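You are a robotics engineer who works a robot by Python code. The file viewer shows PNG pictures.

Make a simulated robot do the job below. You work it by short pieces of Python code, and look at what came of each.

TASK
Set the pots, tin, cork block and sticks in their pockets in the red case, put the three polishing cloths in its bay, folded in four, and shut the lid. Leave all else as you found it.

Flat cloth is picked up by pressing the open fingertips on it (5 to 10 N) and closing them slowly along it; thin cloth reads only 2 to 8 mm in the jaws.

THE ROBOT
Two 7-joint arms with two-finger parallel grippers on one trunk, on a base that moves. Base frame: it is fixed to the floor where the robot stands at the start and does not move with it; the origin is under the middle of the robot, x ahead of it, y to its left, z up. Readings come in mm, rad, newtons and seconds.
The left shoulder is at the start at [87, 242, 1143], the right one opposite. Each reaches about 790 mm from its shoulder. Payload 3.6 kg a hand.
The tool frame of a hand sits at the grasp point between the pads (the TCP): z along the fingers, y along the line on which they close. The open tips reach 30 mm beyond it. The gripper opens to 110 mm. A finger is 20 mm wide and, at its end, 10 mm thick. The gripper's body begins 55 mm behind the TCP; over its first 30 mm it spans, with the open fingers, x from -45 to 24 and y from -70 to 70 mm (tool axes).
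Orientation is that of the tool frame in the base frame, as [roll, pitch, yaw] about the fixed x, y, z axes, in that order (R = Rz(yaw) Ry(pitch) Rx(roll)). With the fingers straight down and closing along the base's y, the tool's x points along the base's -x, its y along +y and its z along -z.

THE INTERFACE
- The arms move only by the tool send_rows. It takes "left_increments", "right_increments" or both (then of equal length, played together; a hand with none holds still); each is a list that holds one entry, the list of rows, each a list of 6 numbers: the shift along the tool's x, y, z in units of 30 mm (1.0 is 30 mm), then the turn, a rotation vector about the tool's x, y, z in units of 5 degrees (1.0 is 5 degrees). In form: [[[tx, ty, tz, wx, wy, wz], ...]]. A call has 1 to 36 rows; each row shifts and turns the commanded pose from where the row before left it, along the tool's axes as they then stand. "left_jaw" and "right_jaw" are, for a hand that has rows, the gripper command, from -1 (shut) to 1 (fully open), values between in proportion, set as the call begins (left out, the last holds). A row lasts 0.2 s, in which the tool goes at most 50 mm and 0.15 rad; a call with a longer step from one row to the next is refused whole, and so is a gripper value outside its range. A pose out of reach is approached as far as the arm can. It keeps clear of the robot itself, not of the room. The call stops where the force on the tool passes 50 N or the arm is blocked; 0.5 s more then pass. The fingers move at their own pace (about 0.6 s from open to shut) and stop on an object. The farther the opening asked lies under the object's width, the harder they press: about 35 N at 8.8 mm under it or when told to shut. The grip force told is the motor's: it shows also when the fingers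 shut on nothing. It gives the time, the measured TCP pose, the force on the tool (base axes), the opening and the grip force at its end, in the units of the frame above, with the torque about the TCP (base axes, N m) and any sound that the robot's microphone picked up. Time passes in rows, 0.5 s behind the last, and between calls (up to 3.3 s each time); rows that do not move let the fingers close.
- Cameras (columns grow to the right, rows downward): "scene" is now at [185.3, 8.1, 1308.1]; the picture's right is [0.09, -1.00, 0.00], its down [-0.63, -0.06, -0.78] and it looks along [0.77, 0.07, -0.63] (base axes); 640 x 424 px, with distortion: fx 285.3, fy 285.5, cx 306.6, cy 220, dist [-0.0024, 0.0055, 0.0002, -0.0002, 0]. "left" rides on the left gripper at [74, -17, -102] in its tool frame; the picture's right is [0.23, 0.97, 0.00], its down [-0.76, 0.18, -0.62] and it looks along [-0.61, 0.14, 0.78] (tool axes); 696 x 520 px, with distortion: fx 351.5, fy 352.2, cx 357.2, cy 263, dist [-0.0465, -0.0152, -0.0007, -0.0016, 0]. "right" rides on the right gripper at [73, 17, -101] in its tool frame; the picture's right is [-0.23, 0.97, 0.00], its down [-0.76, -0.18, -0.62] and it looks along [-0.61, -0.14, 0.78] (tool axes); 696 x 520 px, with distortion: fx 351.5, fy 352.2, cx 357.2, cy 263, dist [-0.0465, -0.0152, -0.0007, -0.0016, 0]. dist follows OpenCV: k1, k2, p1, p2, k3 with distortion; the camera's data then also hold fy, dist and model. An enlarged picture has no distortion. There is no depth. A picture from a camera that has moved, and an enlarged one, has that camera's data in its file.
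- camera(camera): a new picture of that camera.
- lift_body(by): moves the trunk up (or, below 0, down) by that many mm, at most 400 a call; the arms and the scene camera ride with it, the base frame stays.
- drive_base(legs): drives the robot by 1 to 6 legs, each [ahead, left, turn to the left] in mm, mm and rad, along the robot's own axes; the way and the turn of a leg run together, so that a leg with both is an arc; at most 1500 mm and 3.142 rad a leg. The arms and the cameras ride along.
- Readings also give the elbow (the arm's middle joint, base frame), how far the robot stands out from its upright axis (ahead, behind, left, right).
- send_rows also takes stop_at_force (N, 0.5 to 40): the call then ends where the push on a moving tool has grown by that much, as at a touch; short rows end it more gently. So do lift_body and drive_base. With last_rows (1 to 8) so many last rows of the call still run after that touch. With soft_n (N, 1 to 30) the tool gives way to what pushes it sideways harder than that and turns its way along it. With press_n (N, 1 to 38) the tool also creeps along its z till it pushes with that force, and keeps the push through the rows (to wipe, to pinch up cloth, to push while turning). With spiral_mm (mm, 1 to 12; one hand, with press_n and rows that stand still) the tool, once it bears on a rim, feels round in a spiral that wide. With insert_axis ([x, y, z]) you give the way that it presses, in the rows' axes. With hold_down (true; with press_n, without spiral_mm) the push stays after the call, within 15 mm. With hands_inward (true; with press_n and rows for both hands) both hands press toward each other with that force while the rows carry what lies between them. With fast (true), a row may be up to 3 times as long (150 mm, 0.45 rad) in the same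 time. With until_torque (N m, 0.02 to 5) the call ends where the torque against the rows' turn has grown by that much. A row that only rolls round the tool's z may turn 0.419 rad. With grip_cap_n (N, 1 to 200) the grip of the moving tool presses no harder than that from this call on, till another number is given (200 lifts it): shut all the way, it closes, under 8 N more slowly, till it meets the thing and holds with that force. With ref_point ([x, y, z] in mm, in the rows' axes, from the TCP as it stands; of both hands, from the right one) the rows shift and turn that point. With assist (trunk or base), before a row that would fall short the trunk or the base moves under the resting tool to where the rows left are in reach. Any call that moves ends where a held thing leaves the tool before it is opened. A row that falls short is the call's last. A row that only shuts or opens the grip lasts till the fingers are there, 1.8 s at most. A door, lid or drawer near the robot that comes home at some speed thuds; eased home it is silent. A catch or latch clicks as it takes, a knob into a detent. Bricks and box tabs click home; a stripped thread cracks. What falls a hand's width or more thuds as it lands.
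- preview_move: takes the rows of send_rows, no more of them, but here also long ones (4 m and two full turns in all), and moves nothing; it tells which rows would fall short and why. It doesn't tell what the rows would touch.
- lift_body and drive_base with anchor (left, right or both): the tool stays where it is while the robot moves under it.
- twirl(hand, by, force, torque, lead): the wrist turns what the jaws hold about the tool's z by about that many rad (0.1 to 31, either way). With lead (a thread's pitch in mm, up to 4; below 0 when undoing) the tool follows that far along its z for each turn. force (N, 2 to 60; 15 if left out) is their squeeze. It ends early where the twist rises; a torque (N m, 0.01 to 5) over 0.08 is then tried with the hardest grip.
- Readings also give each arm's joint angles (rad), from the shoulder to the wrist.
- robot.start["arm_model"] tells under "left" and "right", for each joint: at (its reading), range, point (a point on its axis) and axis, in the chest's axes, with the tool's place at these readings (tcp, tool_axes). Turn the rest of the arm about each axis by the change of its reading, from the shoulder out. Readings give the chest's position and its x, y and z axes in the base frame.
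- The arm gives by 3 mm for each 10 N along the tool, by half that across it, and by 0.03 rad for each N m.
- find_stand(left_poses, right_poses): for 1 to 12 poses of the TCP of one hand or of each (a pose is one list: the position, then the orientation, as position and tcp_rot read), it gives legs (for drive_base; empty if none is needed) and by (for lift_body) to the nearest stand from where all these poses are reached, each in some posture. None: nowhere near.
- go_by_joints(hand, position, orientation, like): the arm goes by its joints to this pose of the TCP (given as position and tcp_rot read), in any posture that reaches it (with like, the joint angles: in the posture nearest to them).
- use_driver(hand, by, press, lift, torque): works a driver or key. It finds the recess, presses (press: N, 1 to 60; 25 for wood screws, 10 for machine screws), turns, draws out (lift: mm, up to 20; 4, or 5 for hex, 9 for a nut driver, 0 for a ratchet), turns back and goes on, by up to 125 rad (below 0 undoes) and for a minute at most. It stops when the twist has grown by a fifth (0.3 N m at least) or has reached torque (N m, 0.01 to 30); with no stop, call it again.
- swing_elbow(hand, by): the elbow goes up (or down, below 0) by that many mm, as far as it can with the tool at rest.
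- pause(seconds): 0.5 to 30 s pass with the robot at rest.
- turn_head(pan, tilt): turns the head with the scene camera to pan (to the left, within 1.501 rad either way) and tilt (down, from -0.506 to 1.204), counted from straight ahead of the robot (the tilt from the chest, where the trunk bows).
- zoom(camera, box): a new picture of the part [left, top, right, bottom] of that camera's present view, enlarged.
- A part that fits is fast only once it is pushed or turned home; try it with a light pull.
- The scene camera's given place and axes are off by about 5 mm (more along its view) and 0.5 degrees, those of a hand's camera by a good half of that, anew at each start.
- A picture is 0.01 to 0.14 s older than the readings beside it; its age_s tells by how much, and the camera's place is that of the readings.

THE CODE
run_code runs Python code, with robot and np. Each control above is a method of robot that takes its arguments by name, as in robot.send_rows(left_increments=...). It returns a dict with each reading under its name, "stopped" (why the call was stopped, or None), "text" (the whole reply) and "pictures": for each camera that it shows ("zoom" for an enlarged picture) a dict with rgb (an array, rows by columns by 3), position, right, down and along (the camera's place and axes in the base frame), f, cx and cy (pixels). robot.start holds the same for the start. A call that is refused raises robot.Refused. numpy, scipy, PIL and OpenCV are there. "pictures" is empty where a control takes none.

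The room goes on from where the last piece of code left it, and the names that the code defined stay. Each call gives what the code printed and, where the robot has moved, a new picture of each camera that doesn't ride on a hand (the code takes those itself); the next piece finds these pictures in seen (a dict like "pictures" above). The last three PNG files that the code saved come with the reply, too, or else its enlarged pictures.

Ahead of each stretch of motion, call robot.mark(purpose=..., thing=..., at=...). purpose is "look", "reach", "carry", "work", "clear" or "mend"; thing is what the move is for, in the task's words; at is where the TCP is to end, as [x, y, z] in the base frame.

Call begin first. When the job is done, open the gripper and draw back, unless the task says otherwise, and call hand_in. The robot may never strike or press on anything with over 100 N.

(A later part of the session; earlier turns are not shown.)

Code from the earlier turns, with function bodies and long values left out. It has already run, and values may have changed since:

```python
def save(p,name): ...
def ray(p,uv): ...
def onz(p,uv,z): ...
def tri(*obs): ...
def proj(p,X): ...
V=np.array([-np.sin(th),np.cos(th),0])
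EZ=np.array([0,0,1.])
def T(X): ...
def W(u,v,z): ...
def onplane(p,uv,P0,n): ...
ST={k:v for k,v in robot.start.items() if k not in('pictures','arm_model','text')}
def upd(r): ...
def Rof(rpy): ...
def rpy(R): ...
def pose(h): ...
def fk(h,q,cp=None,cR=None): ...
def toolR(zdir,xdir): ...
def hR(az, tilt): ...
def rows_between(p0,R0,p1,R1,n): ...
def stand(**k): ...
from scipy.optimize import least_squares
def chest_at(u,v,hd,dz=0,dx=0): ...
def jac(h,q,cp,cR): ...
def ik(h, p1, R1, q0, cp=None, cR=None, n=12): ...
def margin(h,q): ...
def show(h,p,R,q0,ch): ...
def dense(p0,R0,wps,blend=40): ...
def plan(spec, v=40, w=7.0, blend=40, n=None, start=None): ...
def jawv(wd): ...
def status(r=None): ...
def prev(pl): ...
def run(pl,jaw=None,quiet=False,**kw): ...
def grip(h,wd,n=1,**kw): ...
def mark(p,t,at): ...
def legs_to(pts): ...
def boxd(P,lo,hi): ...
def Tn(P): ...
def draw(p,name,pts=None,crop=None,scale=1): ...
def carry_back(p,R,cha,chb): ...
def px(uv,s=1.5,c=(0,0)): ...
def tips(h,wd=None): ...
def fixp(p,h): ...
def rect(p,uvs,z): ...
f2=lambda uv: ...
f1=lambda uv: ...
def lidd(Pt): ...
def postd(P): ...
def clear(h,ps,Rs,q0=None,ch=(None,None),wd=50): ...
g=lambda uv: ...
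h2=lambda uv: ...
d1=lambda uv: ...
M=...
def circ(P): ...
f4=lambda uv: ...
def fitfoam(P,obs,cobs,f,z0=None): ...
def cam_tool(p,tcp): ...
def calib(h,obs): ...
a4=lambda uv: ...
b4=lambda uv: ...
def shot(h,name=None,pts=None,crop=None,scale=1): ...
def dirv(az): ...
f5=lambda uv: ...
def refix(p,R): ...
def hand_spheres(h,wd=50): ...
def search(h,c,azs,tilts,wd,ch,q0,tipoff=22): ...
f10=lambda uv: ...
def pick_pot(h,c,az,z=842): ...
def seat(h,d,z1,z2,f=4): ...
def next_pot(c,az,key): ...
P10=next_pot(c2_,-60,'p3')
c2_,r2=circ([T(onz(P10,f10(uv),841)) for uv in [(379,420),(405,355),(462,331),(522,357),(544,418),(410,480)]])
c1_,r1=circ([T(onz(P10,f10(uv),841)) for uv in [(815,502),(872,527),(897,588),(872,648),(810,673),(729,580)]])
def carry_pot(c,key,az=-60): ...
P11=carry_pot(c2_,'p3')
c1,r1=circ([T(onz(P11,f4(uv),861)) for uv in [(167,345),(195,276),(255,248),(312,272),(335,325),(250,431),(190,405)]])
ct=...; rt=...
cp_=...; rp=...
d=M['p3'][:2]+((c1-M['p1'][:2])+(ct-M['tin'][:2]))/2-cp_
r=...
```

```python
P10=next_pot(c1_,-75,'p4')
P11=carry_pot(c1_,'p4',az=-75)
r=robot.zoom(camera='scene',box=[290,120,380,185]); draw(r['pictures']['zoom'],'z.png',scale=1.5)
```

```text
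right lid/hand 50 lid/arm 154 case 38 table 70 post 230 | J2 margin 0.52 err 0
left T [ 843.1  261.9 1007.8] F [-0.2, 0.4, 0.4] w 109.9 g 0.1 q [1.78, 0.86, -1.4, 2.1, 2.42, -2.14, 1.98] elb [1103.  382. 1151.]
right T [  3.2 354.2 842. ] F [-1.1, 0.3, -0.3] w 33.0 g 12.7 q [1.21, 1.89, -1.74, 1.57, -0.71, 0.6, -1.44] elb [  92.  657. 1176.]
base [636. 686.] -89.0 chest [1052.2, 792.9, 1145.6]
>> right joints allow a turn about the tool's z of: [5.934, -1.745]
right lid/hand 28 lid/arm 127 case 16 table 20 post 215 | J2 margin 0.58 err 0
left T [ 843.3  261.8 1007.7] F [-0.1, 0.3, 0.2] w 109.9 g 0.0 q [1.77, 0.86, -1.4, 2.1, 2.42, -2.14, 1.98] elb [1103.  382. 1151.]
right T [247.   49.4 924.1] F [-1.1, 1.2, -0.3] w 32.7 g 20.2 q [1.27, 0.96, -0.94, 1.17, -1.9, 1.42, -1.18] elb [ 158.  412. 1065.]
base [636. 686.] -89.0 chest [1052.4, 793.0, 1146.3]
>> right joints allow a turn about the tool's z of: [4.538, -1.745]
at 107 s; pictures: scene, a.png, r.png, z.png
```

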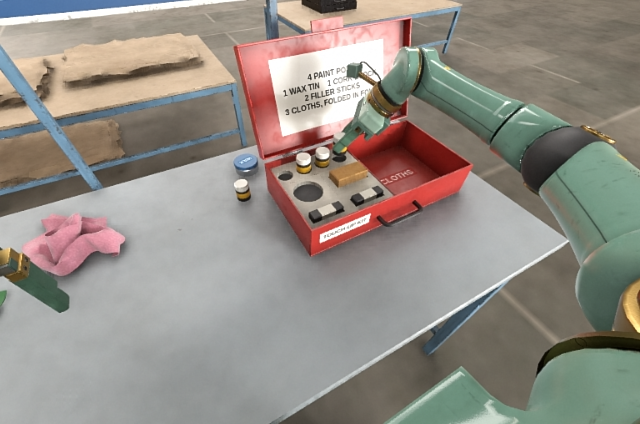

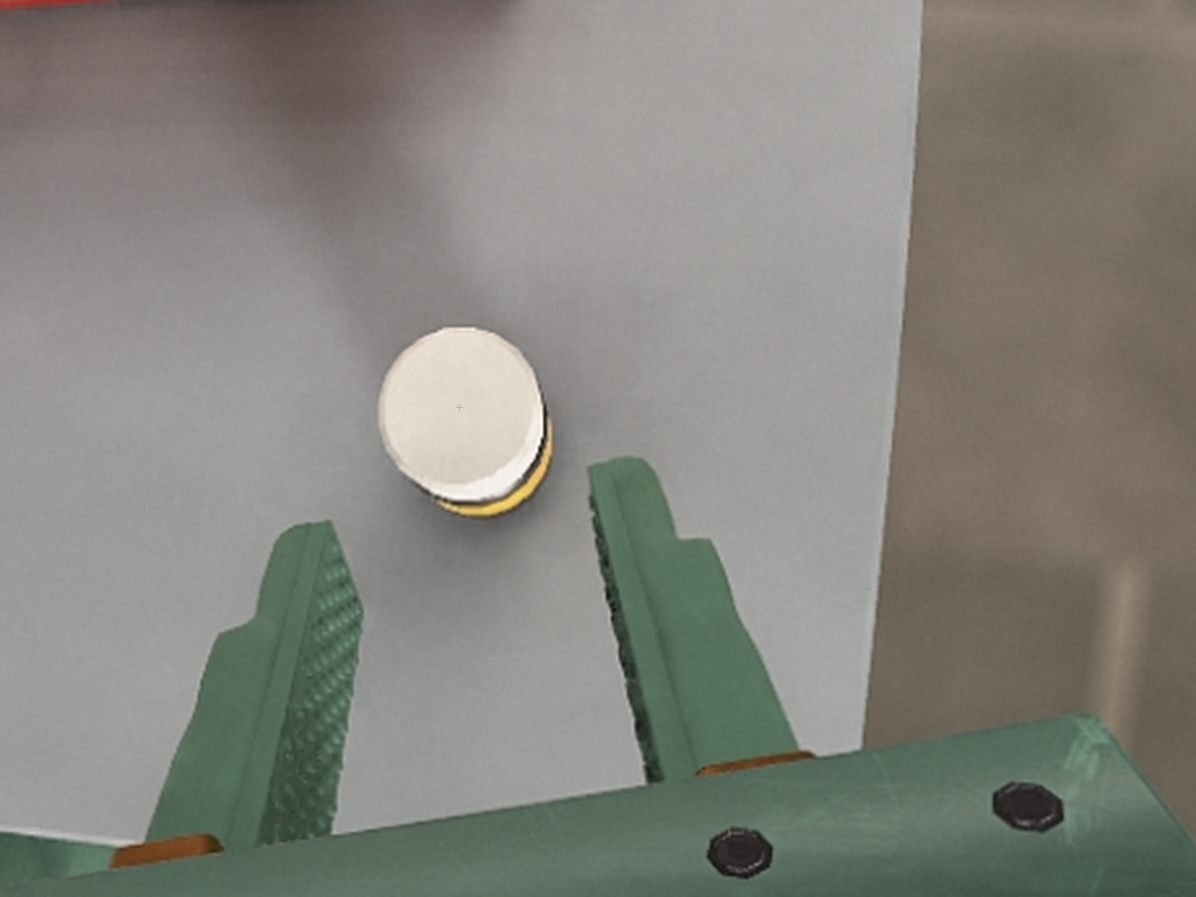

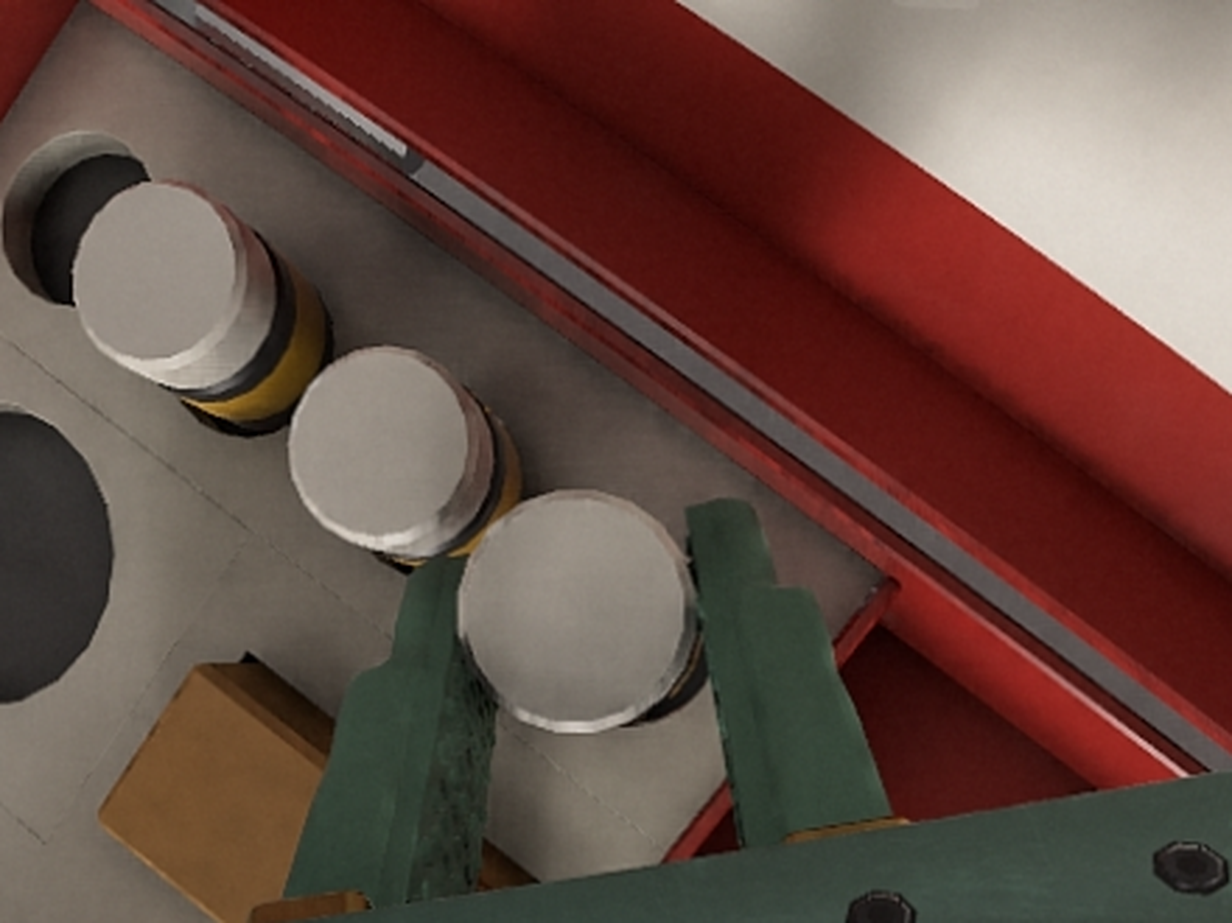

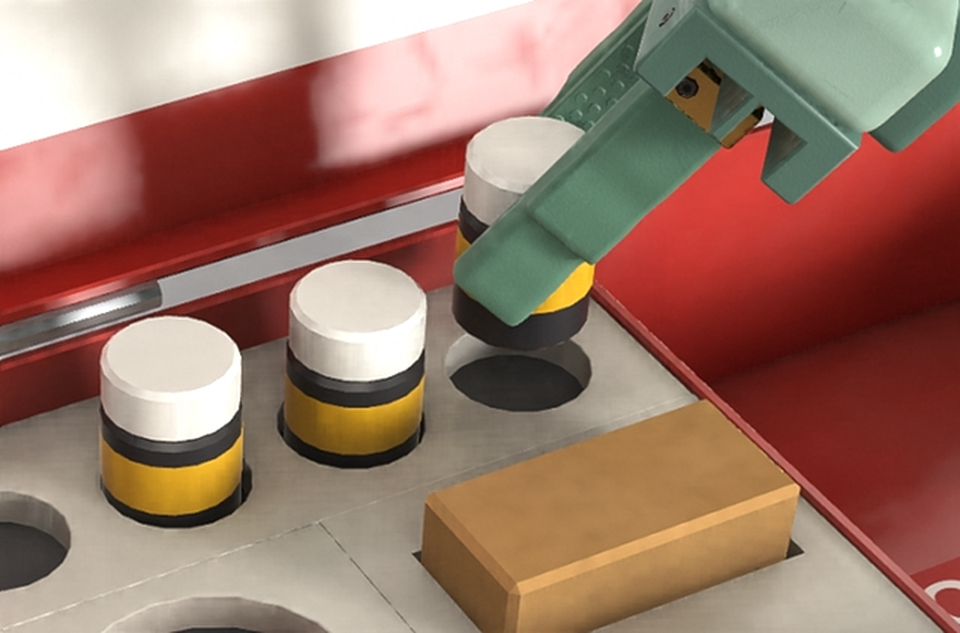

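```python
c1,r1=circ([T(onz(P11,f4(uv),861)) for uv in [(2,225),(25,162),(82,130),(130,148),(25,285),(65,305)]])
cfr=T(onz(P11,f4((248,651)),861))[:2]
cp_,rp=circ([T(onz(P11,f4(uv),923)) for uv in [(457,612),(490,525),(578,489),(660,519),(694,605),(660,700),(577,733),(495,696)]])
print(c1-M['p1'][:2],r1,cfr-M['c_FR'][:2],cp_,rp)
d=M['p4'][:2]+(cfr-M['c_FR'][:2])*.7+(c1-M['p1'][:2])*.3-cp_; print(d)
if np.abs(d).max()<3.5:
    r=seat('right',d,914,893)
    r=robot.zoom(camera='scene',box=[290,120,380,185]); draw(r['pictures']['zoom'],'z.png',scale=1.5)
```

```text
[-1.76 -0.85] 18.355391486664924 [-2.09 -0.84] [255.76  41.36] 16.275516258880444
[-2.43 -0.4 ]
left T [ 843.3  261.9 1007.8] F [-0.2, -0.3, 0.2] w 109.9 g 0.0 q [1.77, 0.86, -1.4, 2.1, 2.42, -2.14, 1.98] elb [1103.  382. 1151.]
right T [244.7  48.8 897.6] F [-1.1, 1.5, -0.4] w 32.7 g 20.1 q [1.22, 0.94, -0.94, 1.13, -1.88, 1.37, -1.21] elb [ 162.  411. 1055.]
base [636. 686.] -89.0 chest [1052.5, 793.2, 1146.3]
STOPPED stopped in row 8 (right hand): the force on the tool changed by as much as was asked; the commanded pose now lies on the row's line, as far along as the tool got
>> right joints allow a turn about the tool's z of: [4.363, -1.745]
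>> stopped in row 8 (right hand): the force on the tool changed by as much as was asked; the commanded pose now lies on the row's line, as far along as the tool got
at 109 s; pictures: scene, z.png
```

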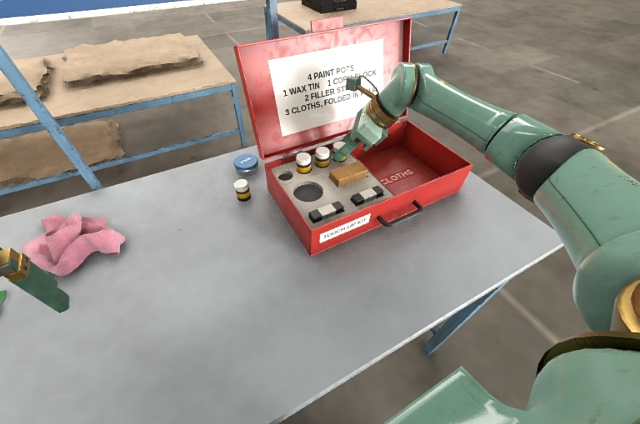

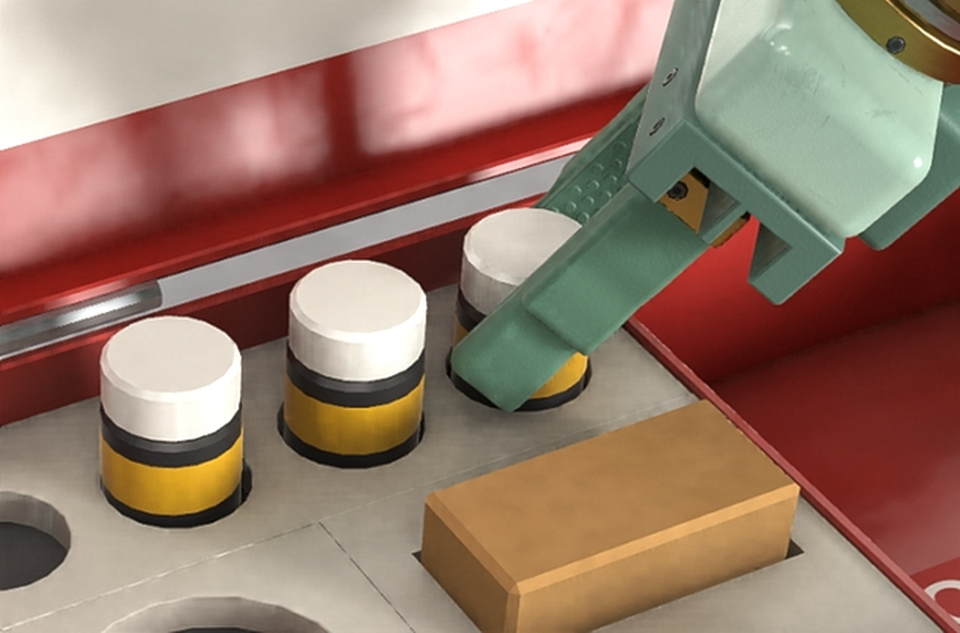

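```python
B1=(495,570,-90); chB=chest_at(*B1); ch0=(np.array(ST['chest position']),np.array(ST['chest axes']).T)
az4=-135; R4=hR(az4+180,-35); pk4=W(494,-4,842)-12*dirv(az4); pre4=pk4-R4[:,2]*85
pl_,Rl_=carry_back(pre4,R4,chB,ch0); print(T(pl_))
p,R=pose('right'); prr=W(340,290,1000); Rrr=hR(-245,-25)
pl=plan({'right':[(p-R[:,2]*25+EZ*38,R),(prr,Rrr)],'left':[(pl_,Rl_)]},blend=50,w=7.5)
qr=clear('right',pl['right']['p'][2:],pl['right']['R'][2:],wd=44); ql=clear('left',pl['left']['p'],pl['left']['R'],wd=80); t=prev(pl); print(t,ql,len(pl['left']['rows']))
a,b=carry_back(prr,Rrr,ch0,chB); print(T(a)); clear('right',[a],[b],qr,chB)
q=clear('left',[pre4,pk4],[R4,R4],ql,chB,54)
q=clear('left',[W(401,42,925)-12*dirv(az4),W(401,42,898)-12*dirv(az4)],[R4,R4],q,chB,42); print(q)
azt=-152; Rt=hR(azt+180,-45); pkt=W(450,-106,836)-16*dirv(azt)
q=clear('left',[pkt-Rt[:,2]*60,pkt],[Rt,Rt],q,chB,80); print(q)
q=clear('left',[W(380,114,925)-16*dirv(azt),W(380,114,893)-16*dirv(azt)],[Rt,Rt],q,chB,74); print(q)
```

```text
[686.65 161.1  911.83]
right lid/hand 27 lid/arm 130 case 14 table 100 post 220 | J4 margin 0.04 err 0
left lid/hand 269 lid/arm 379 case 199 table 89 post 329 | J7 margin -1.11 err 0
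left hand would fall short: row 16, 17, 18, 19, 20 (row 16: joint 3, 7 at its end (1 is at the shoulder); short by 8.0 mm and 0.105 rad; another posture of the arm reaches the last pose; with assist the robot looks for a place from which the rows are in reach) [ 1.45  0.58 -1.45  1.92  1.34 -1.29  4.11] 20
[192.19 172.82 999.86]
right lid/hand 170 lid/arm 274 case 90 table 176 post 318 | J4 margin 0.04 err 0
left lid/hand 47 lid/arm 128 case 24 table 20 post 212 | J7 margin -1.11 err 0
left lid/hand 20 lid/arm 131 case -10 table 76 post 218 | J7 margin -1.31 err 0
[ 1.44  0.2  -1.49  1.69  1.24 -1.37  4.29]
left lid/hand 18 lid/arm 88 case 32 table 16 post 140 | J7 margin -0.03 err 0
[ 1.32  0.14 -1.32  0.91  1.71 -0.85  2.83]
left lid/hand 75 lid/arm 183 case -13 table 73 post 290 | J7 margin -1.19 err 0
[ 1.42  0.3  -1.61  1.94  1.02 -1.08  4.17]
at 109 s; pictures: scene
```

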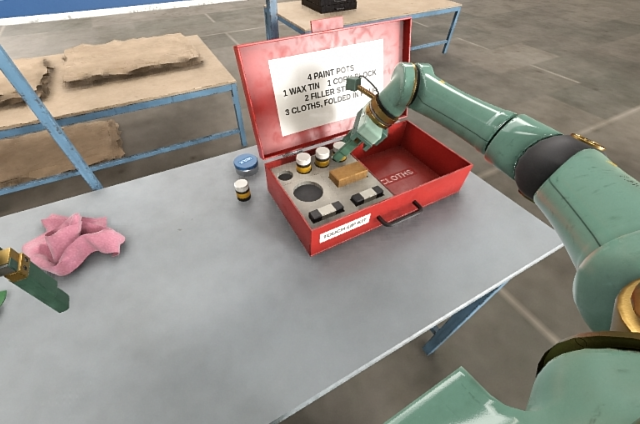

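```python
B1=(480,565,-90); chB=chest_at(*B1)
az4=-135; R4=hR(az4,25); pk4=W(494,-4,843)-8*dirv(az4); pre4=pk4-R4[:,2]*85
pl_,Rl_=carry_back(pre4,R4,chB,ch0); print(T(pl_))
prr,Rrr=carry_back(W(200,160,985),hR(-205,-38),chB,ch0); print(T(prr))
pl=plan({'right':[(p-R[:,2]*25+EZ*38,R),(prr,Rrr)],'left':[(pl_,Rl_)]},blend=50,w=7.5)
qr=clear('right',pl['right']['p'][2:],pl['right']['R'][2:],wd=44); ql=clear('left',pl['left']['p'],pl['left']['R'],wd=80); t=prev(pl); print(t,ql,len(pl['left']['rows']))
a,b=carry_back(prr,Rrr,ch0,chB); print(T(a)); clear('right',[a],[b],qr,chB)
q=clear('left',[pre4,pk4],[R4,R4],ql,chB,54)
q=clear('left',[W(401,42,925)-8*dirv(az4),W(401,42,898)-8*dirv(az4)],[R4,R4],q,chB,42); print(q)
azt=-153; Rt=hR(azt,40); pkt=W(450,-106,837)-14*dirv(azt)
q=clear('left',[pkt-Rt[:,2]*60,pkt],[Rt,Rt],q,chB,80); print(q)
for a_ in (-153,-130):
  Rt_=hR(a_,40); q=clear('left',[W(380,114,925)-14*dirv(a_),W(380,114,893)-14*dirv(a_)],[Rt_,Rt_],q,chB,74); print(q)
  S=hand_spheres('left',74); P=Tn(S[:,:3]@Rt_.T+W(380,114,893)-14*dirv(a_)); print('cam',P[-1])
```

```text
[689.85 154.24 920.24]
[362.92 282.5  985.17]
right lid/hand 51 lid/arm 153 case 43 table 129 post 230 | J4 margin 0.23 err 0
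left lid/hand 270 lid/arm 354 case 205 table 96 post 351 | J4 margin 0.42 err 0
every row is in reach [ 1.26  0.43 -1.11  1.8   1.56 -1.78  0.95] 9
[199.99 160.   985.03]
right lid/hand 146 lid/arm 227 case 77 table 163 post 323 | J4 margin 0.23 err 0
left lid/hand 43 lid/arm 100 case 23 table 19 post 227 | J4 margin 0.71 err 0
left lid/hand 20 lid/arm 109 case -12 table 74 post 245 | J2 margin 0.50 err 0
[ 1.25  0.11 -1.2   1.61  1.4  -1.79  1.08]
left lid/hand 14 lid/arm 76 case 32 table 16 post 146 | J2 margin 0.48 err 0
[ 1.19  0.08 -0.94  0.92  1.46 -1.18 -0.24]
left lid/hand 75 lid/arm 174 case -14 table 72 post 289 | J4 margin 0.54 err 0
[ 1.05  0.24 -1.19  1.95  1.17 -1.52  0.79]
cam [504.9  196.72 926.24]
left lid/hand 84 lid/arm 208 case -14 table 72 post 302 | J4 margin 0.49 err 0
[ 1.02  0.14 -1.26  1.99  0.98 -1.82  1.37]
cam [462.65 238.95 926.24]
at 109 s; pictures: scene
```

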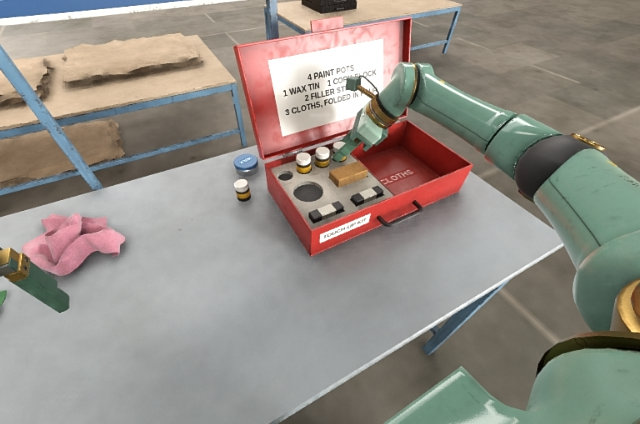

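```python
mark('clear','pots',prr)
grip('right',42)
mark('reach','pots',pk4)
r=run(pl,jaw={'left':56},quiet=True)
if not r['stopped']:
    r=upd(robot.turn_head(pan=0.0,tilt=0.95))
    r=upd(robot.drive_base(legs=legs_to([B1]))); status(r)
PL=shot('left','l.png',scale=1.7)
PR=shot('right','r.png',scale=1.5)
```

```text
left T [522.7  35.4 920.2] F [-0.7, -0.3, 0.4] w 55.8 g 0.0 q [1.28, 0.44, -1.12, 1.8, 1.56, -1.78, 0.96] elb [ 830.  215. 1018.]
right T [198.5 171.1 984.9] F [-1.1, 1.7, 0.2] w 42.6 g 0.1 q [0.97, 1.58, -0.81, 2.29, -1.58, 1.11, -0.82] elb [ -73.  459. 1144.]
base [481. 571.] -90.5 chest [911.0, 656.3, 1146.7]
at 116 s; pictures: scene, l.png, r.png
```

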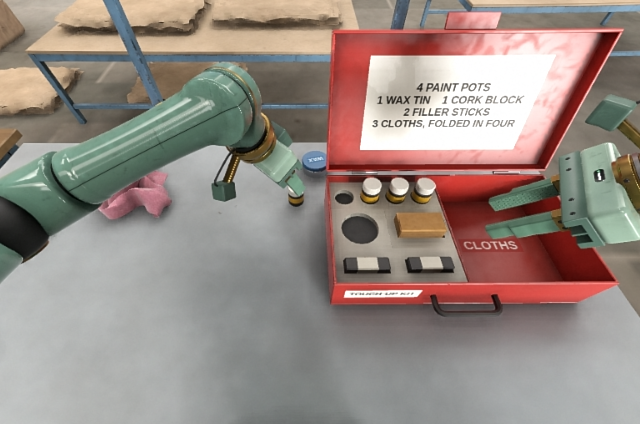

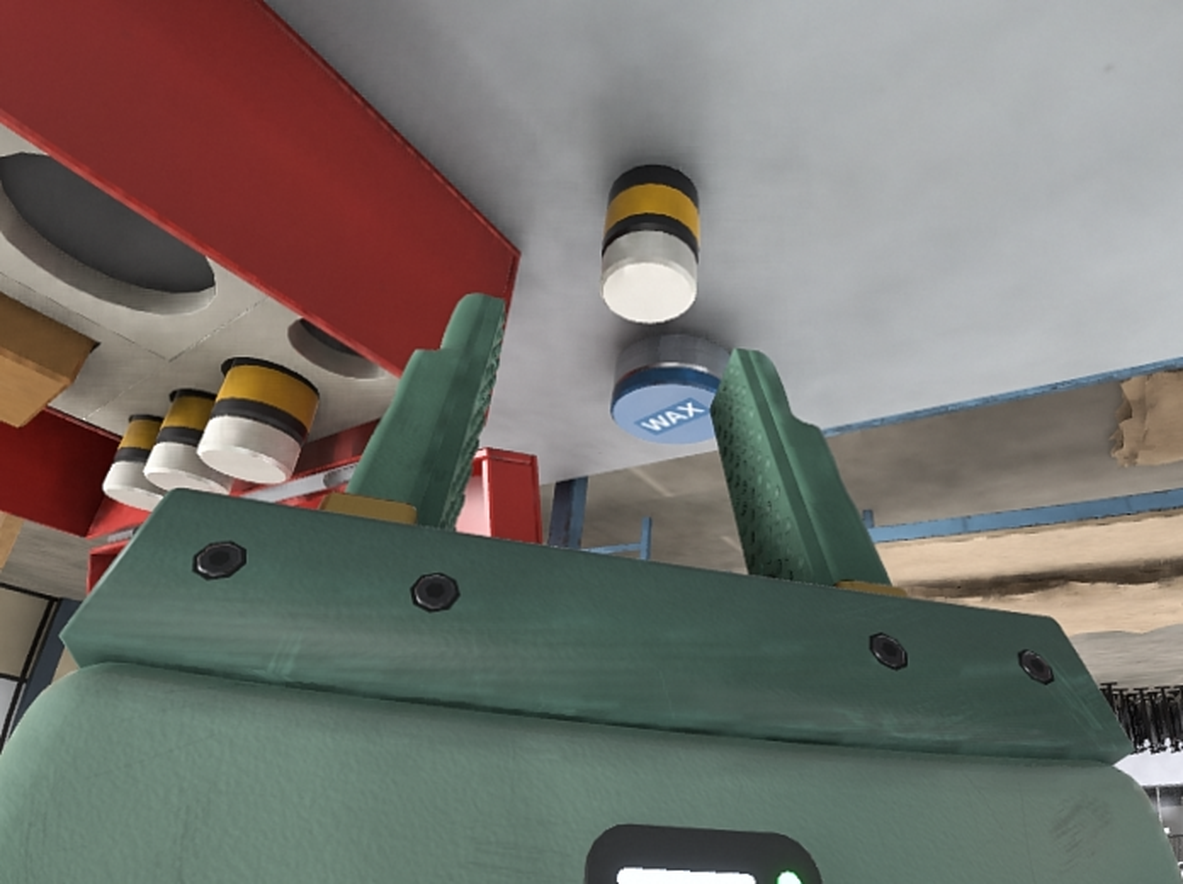

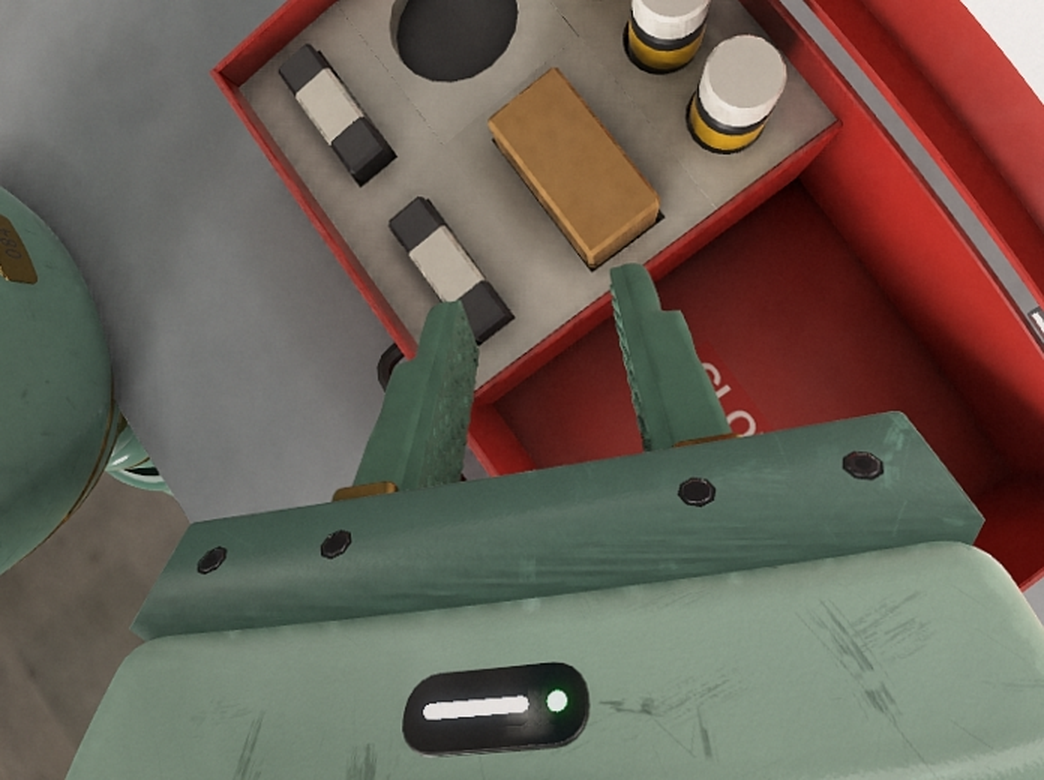

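```python
fl=lambda uv:px(uv,1.7)
for z in (836,841,846): print(z,circ([T(onz(PL,fl(uv),z)) for uv in [(600,290),(615,268),(650,260),(684,268),(698,290),(683,315),(650,324),(616,314)]]))
for z in (789,794,799): print(z,'corner',T(onz(PL,fl((521,251)),z)),'potbase',circ([T(onz(PL,fl(uv),z)) for uv in [(608,196),(620,175),(652,164),(685,173),(699,197)]]))
for z in (818,822,826): print(z,'tin',circ([T(onz(PL,fl(uv),z)) for uv in [(611,408),(630,391),(668,384),(705,389),(640,436),(680,444),(715,439)]]))
for z in (858,862): print(z,'c_FR',T(onz(PL,fl((100,343)),z)),M['c_FR'])
S7=shot('scene'); r=robot.zoom(camera='scene',box=[275,135,395,215]); Z7=r['pictures']['zoom']; draw(Z7,'z.png',scale=1.8)
```

```text
836 (array([499.22, -11.87]), np.float64(16.817552803199636))
841 (array([502.26,  -7.15]), np.float64(16.23390189616846))
846 (array([505.31,  -2.43]), np.float64(15.650250989140185))
789 corner [434.25  -6.73 789.  ] potbase (array([497.88, -12.23]), np.float64(17.90593968279879))
794 corner [438.25  -3.3  794.  ] potbase (array([500.21,  -8.66]), np.float64(17.437374482482458))
799 corner [442.24   0.13 799.  ] potbase (array([502.54,  -5.09]), np.float64(16.968809282176643))
818 tin (array([ 452.46, -117.48]), np.float64(31.881688844529705))
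822 tin (array([ 455.78, -111.52]), np.float64(31.09483645071308))
826 tin (array([ 459.1 , -105.55]), np.float64(30.307984056899326))
858 c_FR [305.05  87.9  858.  ] [316.6  92.5 862. ]
862 c_FR [314.29  89.09 862.  ] [316.6  92.5 862. ]
at 116 s; pictures: z.png
```

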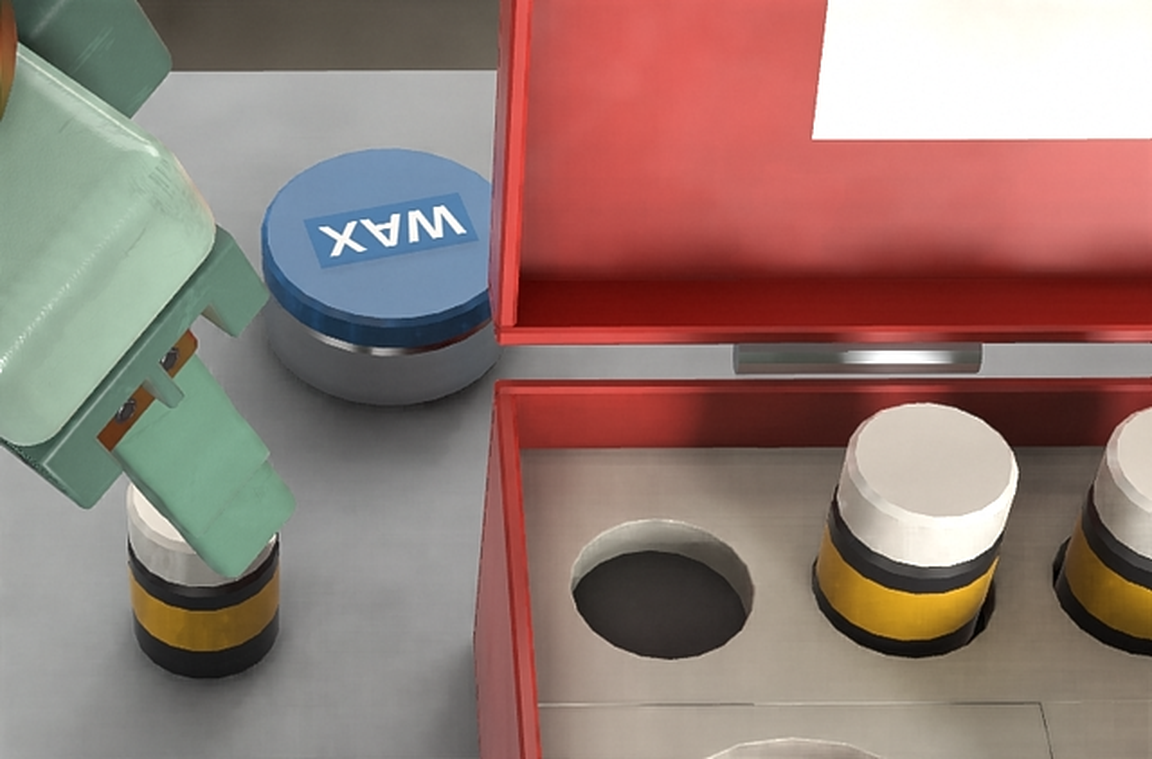

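```python
pk4=W(501,-8,843)-8*dirv(az4)
mark('reach','pots',pk4)
r=run(plan({'left':[(pk4-R4[:,2]*35,R4),(pk4,R4)]},v=18,blend=15),quiet=True)
r=grip('left',0,grip_cap_n=20); status(r)
PLa=shot('left')
pp=W(402,40,922)-8*dirv(az4)
pl=plan({'left':[(pk4+EZ*100+V*25,R4),(pp+EZ*28,R4),(pp,R4)]},blend=30,v=30)
q=clear('left',pl['left']['p'],pl['left']['R'],wd=34); t=prev(pl); print(t)
if t.startswith('every') and 29<ST['left_gripper_width']<36:
    mark('carry','pots',pp-24*EZ); r=run(pl)
    PL=shot('left','l.png',crop=(190,0,560,280),scale=3.2)
    r=robot.zoom(camera='scene',box=[310,150,400,215]); Z7=r['pictures']['zoom']; draw(Z7,'z.png',scale=1.8)
```

```text
left T [506.   -1.7 844.1] F [-0.6, -0.1, 0.5] w 32.7 g 17.2 q [1.17, 0.33, -1.14, 1.54, 1.35, -1.57, 0.73] elb [797. 222. 984.]
right T [198.  170.9 984.6] F [-1.1, 1.8, 0.6] w 42.6 g 0.0 q [0.97, 1.58, -0.81, 2.29, -1.58, 1.11, -0.82] elb [ -73.  459. 1144.]
base [481. 571.] -90.5 chest [910.3, 656.2, 1146.5]
>> left joints allow a turn about the tool's z of: [3.665, -2.618]
left lid/hand 25 lid/arm 103 case 12 table 20 post 218 | J2 margin 0.52 err 0
every row is in reach
left T [408.1  45.  922.3] F [-0.5, 0.3, 0.2] w 32.7 g 17.5 q [1.35, 0.12, -1.22, 1.59, 1.48, -1.78, 1.1] elb [ 732.  190. 1027.]
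right T [198.3 170.8 984.7] F [-1.0, 1.6, 0.5] w 42.6 g 0.0 q [0.97, 1.58, -0.81, 2.29, -1.59, 1.11, -0.82] elb [ -73.  459. 1144.]
base [481. 571.] -90.5 chest [910.5, 656.1, 1146.4]
>> left joints allow a turn about the tool's z of: [4.014, -1.92]
at 122 s; pictures: scene, l.png, z.png
```

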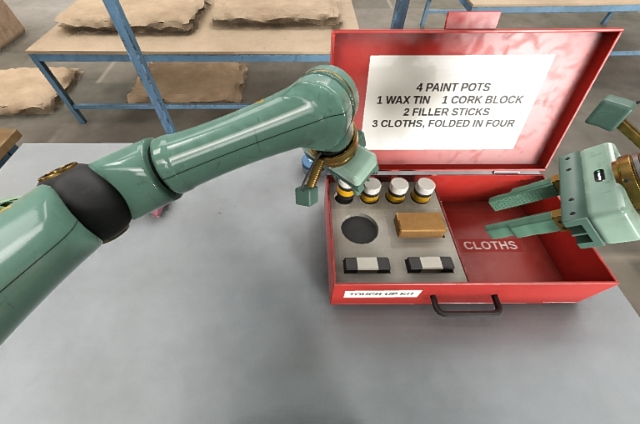

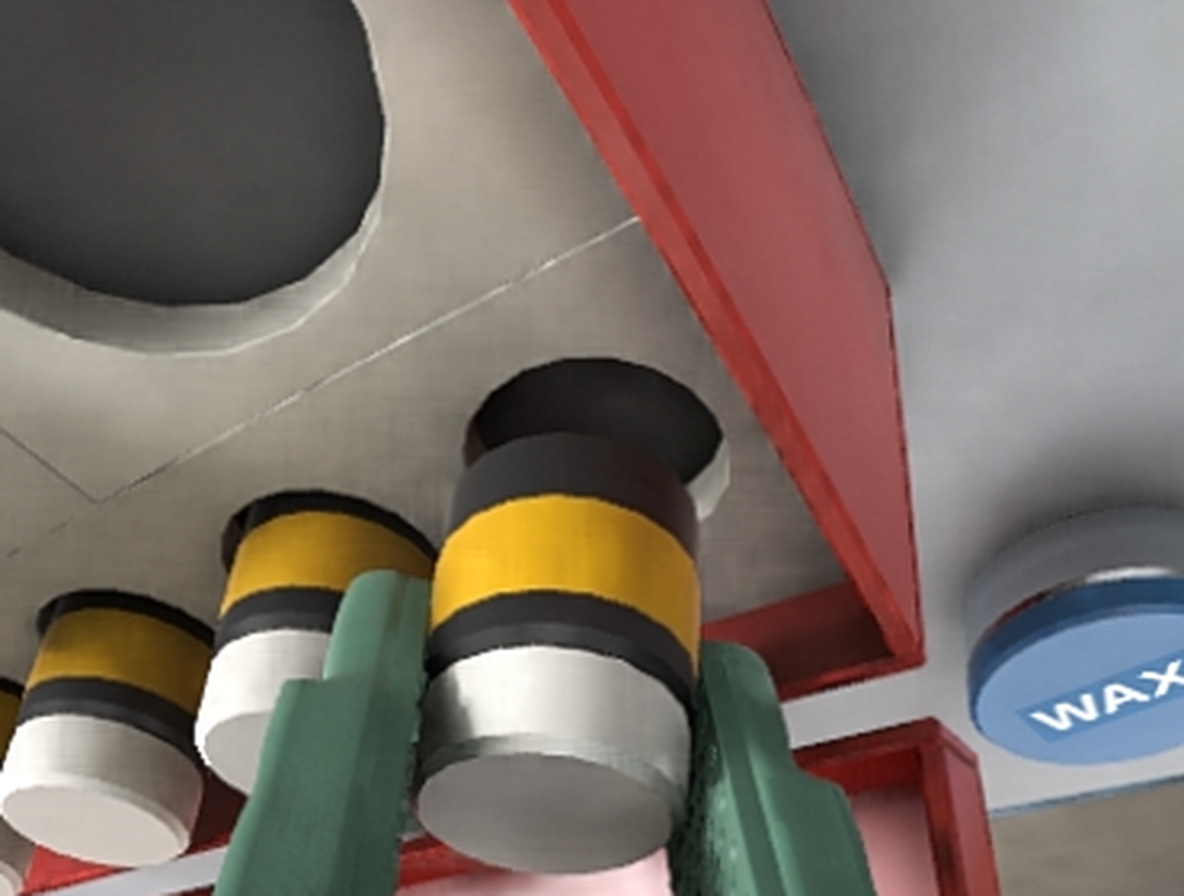

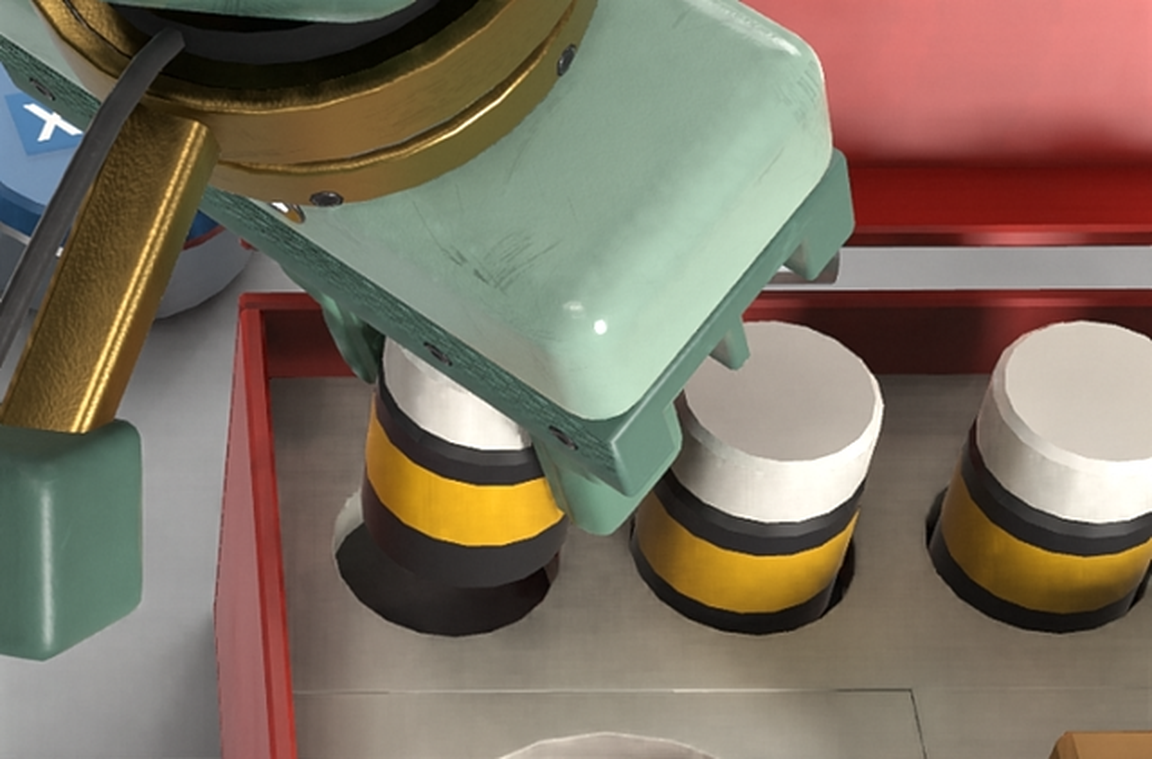

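```python
def circR(P,r):
    P=np.array(P)[:,:2]; c0=circ(P)[0]
    s=least_squares(lambda c:np.linalg.norm(P-c,axis=1)-r,c0); return s.x
fa=lambda uv:px(uv,3.2,(190,0)); fb=lambda uv:px(uv,1.8)
pkA=[(463,450),(478,402),(525,367),(590,357),(660,369),(708,405),(730,460),(715,503)]
ptA=[(456,490),(475,460),(520,437),(575,433),(630,446),(675,476),(694,510)]
pkB=[(333,540),(345,585),(390,622),(450,636),(515,618),(552,580),(350,500)]
ptB=[(364,515),(378,550),(415,578),(465,588),(520,579),(555,553)]
for z in (860,862): print(z,circ([T(onz(PL,fa(uv),z)) for uv in pkA]),circ([T(onz(Z7,fb(uv),z)) for uv in pkB]))
for dz in (8,11,14,17):
    a=circR([T(onz(PL,fa(uv),861+dz)) for uv in ptA],16.3)-circR([T(onz(PL,fa(uv),861)) for uv in pkA],18.5)
    b=circR([T(onz(Z7,fb(uv),861+dz)) for uv in ptB],16.3)-circR([T(onz(Z7,fb(uv),861)) for uv in pkB],18.5)
    print(dz,a,b)
```

```text
860 (array([404.58,  35.94]), np.float64(19.150010959677207)) (array([405.9 ,  38.42]), np.float64(18.484314037490446))
862 (array([405.67,  37.54]), np.float64(18.83729116019276)) (array([406.25,  40.11]), np.float64(18.39759429065625))
8 [-3.89 -1.39] [-2.41 -0.87]
11 [-2.34  0.75] [-1.89  1.57]
14 [-0.79  2.89] [-1.38  4.01]
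17 [0.76 5.02] [-0.86  6.45]
at 122 s; pictures: none, as the robot has not moved
```

```python
r=seat('left',np.array([1.9,-1.4]),917,894)
r=robot.zoom(camera='scene',box=[310,150,400,215]); draw(r['pictures']['zoom'],'z.png',scale=1.4)
PL=shot('left','l.png',crop=(190,0,560,280),scale=2.2)
```

```text
left T [410.2  43.5 902. ] F [-0.7, 0.0, 0.1] w 32.7 g 17.0 q [1.31, 0.13, -1.23, 1.58, 1.43, -1.74, 1.06] elb [ 733.  195. 1016.]
right T [198.1 171.1 984.7] F [-0.9, 1.6, 0.6] w 42.6 g 0.0 q [0.97, 1.58, -0.81, 2.29, -1.58, 1.11, -0.82] elb [ -73.  459. 1144.]
base [481. 571.] -90.5 chest [910.3, 656.4, 1146.4]
STOPPED stopped in row 7 (left hand): the force on the tool changed by as much as was asked; the commanded pose now lies on the row's line, as far along as the tool got
>> left joints allow a turn about the tool's z of: [4.014, -1.92]
>> stopped in row 7 (left hand): the force on the tool changed by as much as was asked; the commanded pose now lies on the row's line, as far along as the tool got
at 123 s; pictures: scene, z.png, l.png
```

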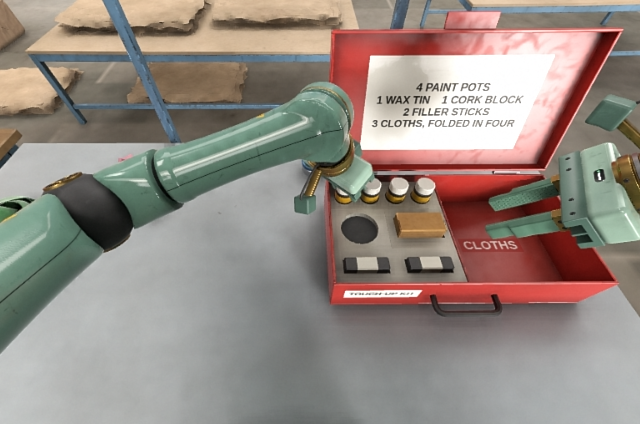

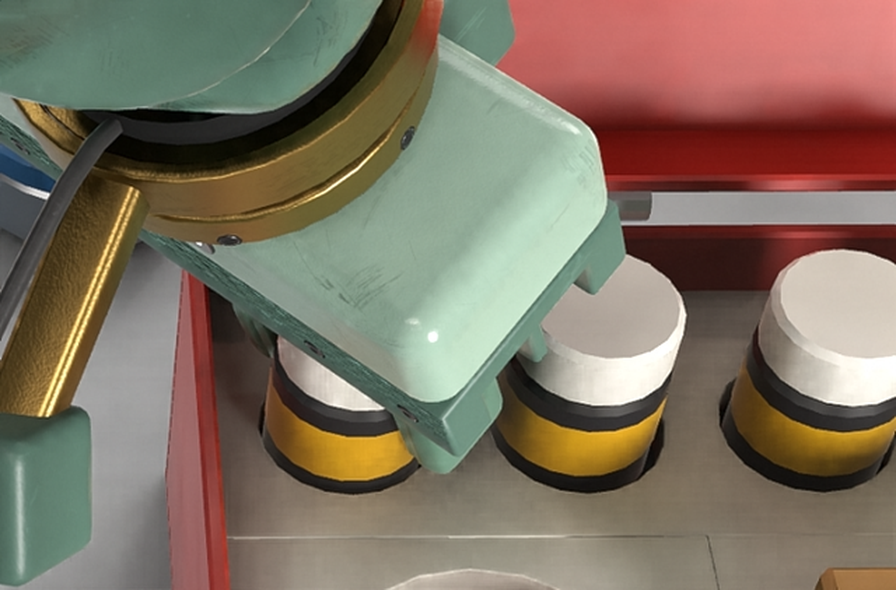

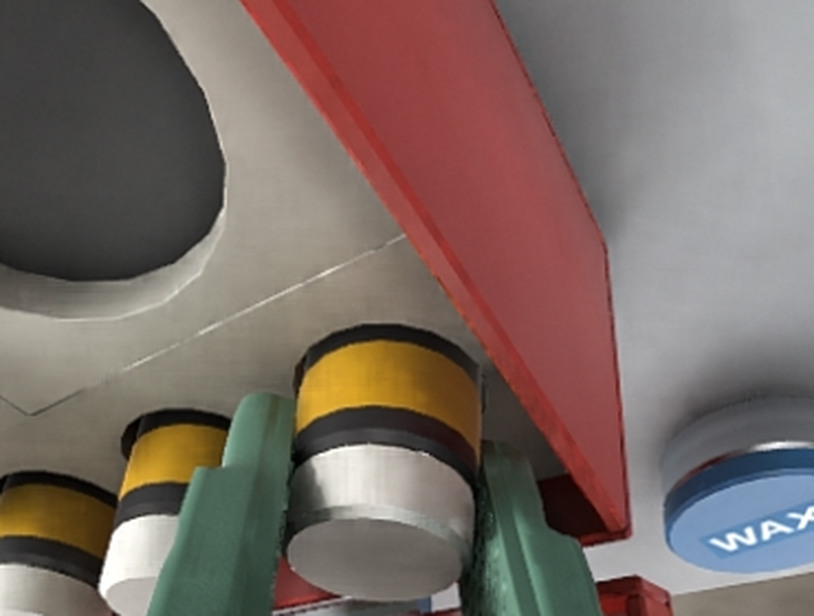

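```python
mark('clear','pots',pose('left')[0]+EZ*45)
grip('left',40)
p,R=pose('left'); azt=-155; Rt=hR(azt,40); pkt=W(456,-111,837)-14*dirv(azt); pre=pkt-Rt[:,2]*60
pl=plan({'left':[(p-R[:,2]*25+EZ*30,R),(W(525,25,945),hR(-145,33)),(W(535,-70,910),Rt),(pre,Rt)]},blend=35,v=32)
q=clear('left',pl['left']['p'][1:],pl['left']['R'][1:],wd=44); t=prev(pl); print(t)
clear('left',[pre,pkt],[Rt,Rt],q,wd=82)
if t.startswith('every'):
    mark('reach','tin',pkt); r=run(pl)
    PL=shot('left','l.png',crop=(150,0,590,330),scale=2.7)
    r=robot.zoom(camera='scene',box=[250,120,370,210]); draw(r['pictures']['zoom'],'z.png',scale=1.5)
```

```text
left lid/hand 21 lid/arm 113 case 7 table 62 post 137 | J2 margin 0.54 err 0
every row is in reach
left lid/hand 22 lid/arm 84 case 42 table 16 post 137 | J2 margin 0.45 err 0
left T [504.6 -88.5 883.5] F [-1.3, 0.3, 1.0] w 39.9 g 0.0 q [1.22, 0.23, -0.91, 1.11, 1.58, -1.32, -0.18] elb [ 770.  207. 1000.]
right T [198.2 170.9 984.7] F [-0.9, 1.6, 0.5] w 42.6 g 0.0 q [0.97, 1.58, -0.81, 2.29, -1.59, 1.11, -0.82] elb [ -73.  459. 1144.]
base [481. 571.] -90.5 chest [910.3, 656.2, 1146.5]
>> left joints allow a turn about the tool's z of: [2.793, -3.142]
at 127 s; pictures: scene, l.png, z.png
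```

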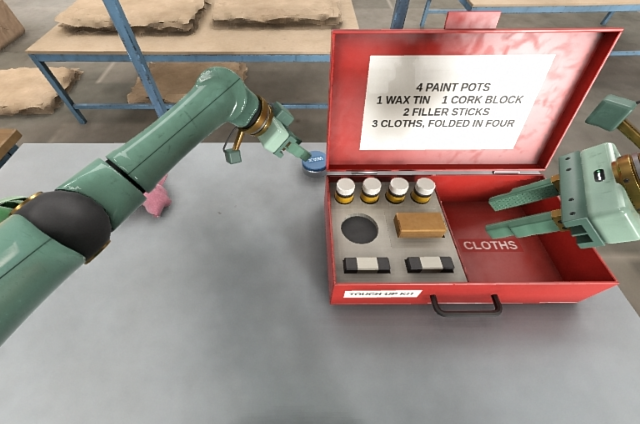

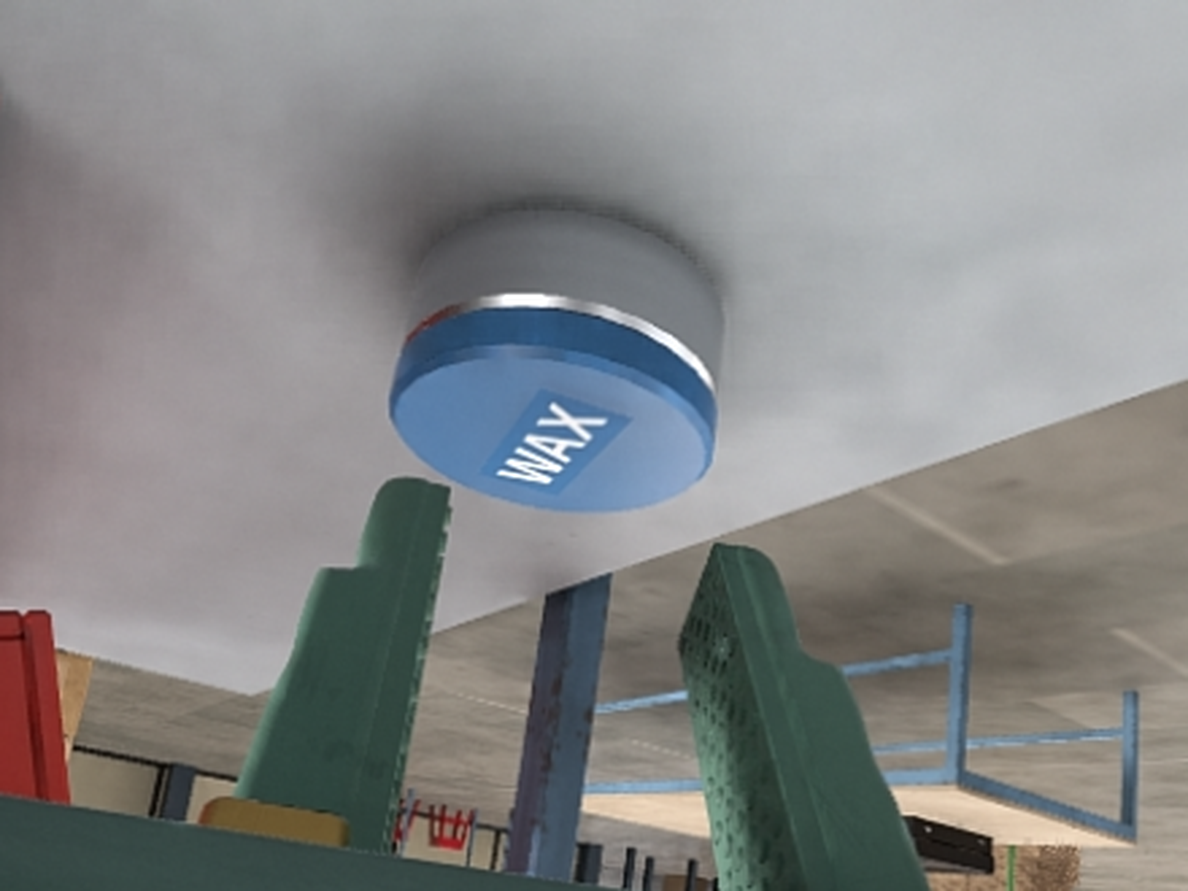

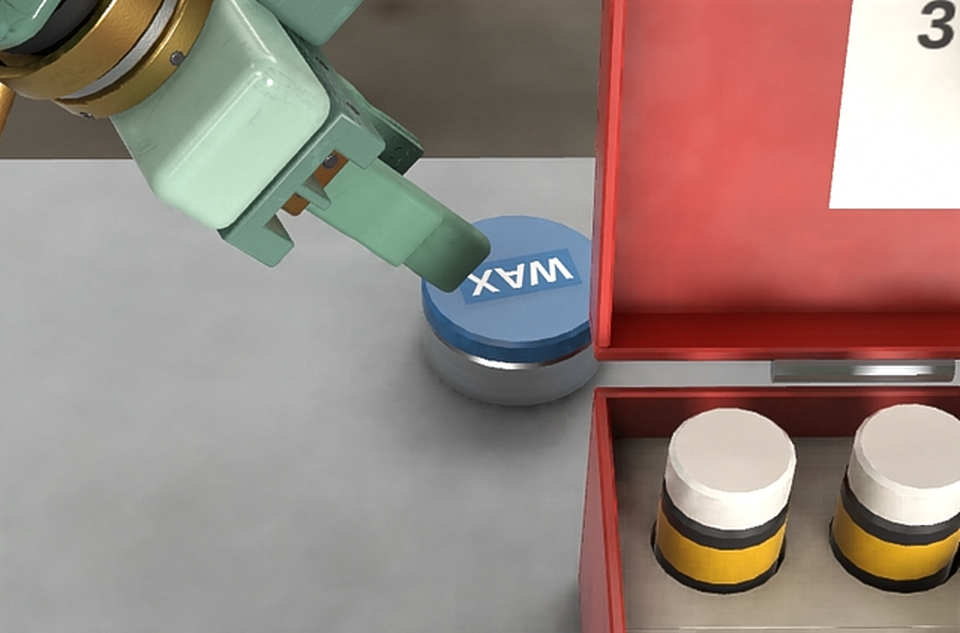

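```python
fc=lambda uv:px(uv,2.7,(150,0))
top=[(389,410),(420,368),(480,347),(560,347),(640,371),(700,412),(715,455),(670,498),(590,512),(500,499),(430,468)]
for z in (819,822,825): print(z,circ([T(onz(PL,fc(uv),z)) for uv in top]))
for z in (791,794,797): print(z,circ([T(onz(PL,fc(uv),z)) for uv in [(420,272),(460,228),(545,207),(630,222),(700,262),(723,310)]]))
```

```text
819 (array([ 449.82, -112.35]), np.float64(33.87023068994552))
822 (array([ 454.83, -109.44]), np.float64(32.78359766442297))
825 (array([ 459.85, -106.53]), np.float64(31.696964638902276))
791 (array([ 451.87, -111.44]), np.float64(32.40214616030006))
794 (array([ 455.68, -109.22]), np.float64(31.602156817066582))
797 (array([ 459.49, -107.01]), np.float64(30.802167473828423))
at 127 s; pictures: none, as the robot has not moved
```

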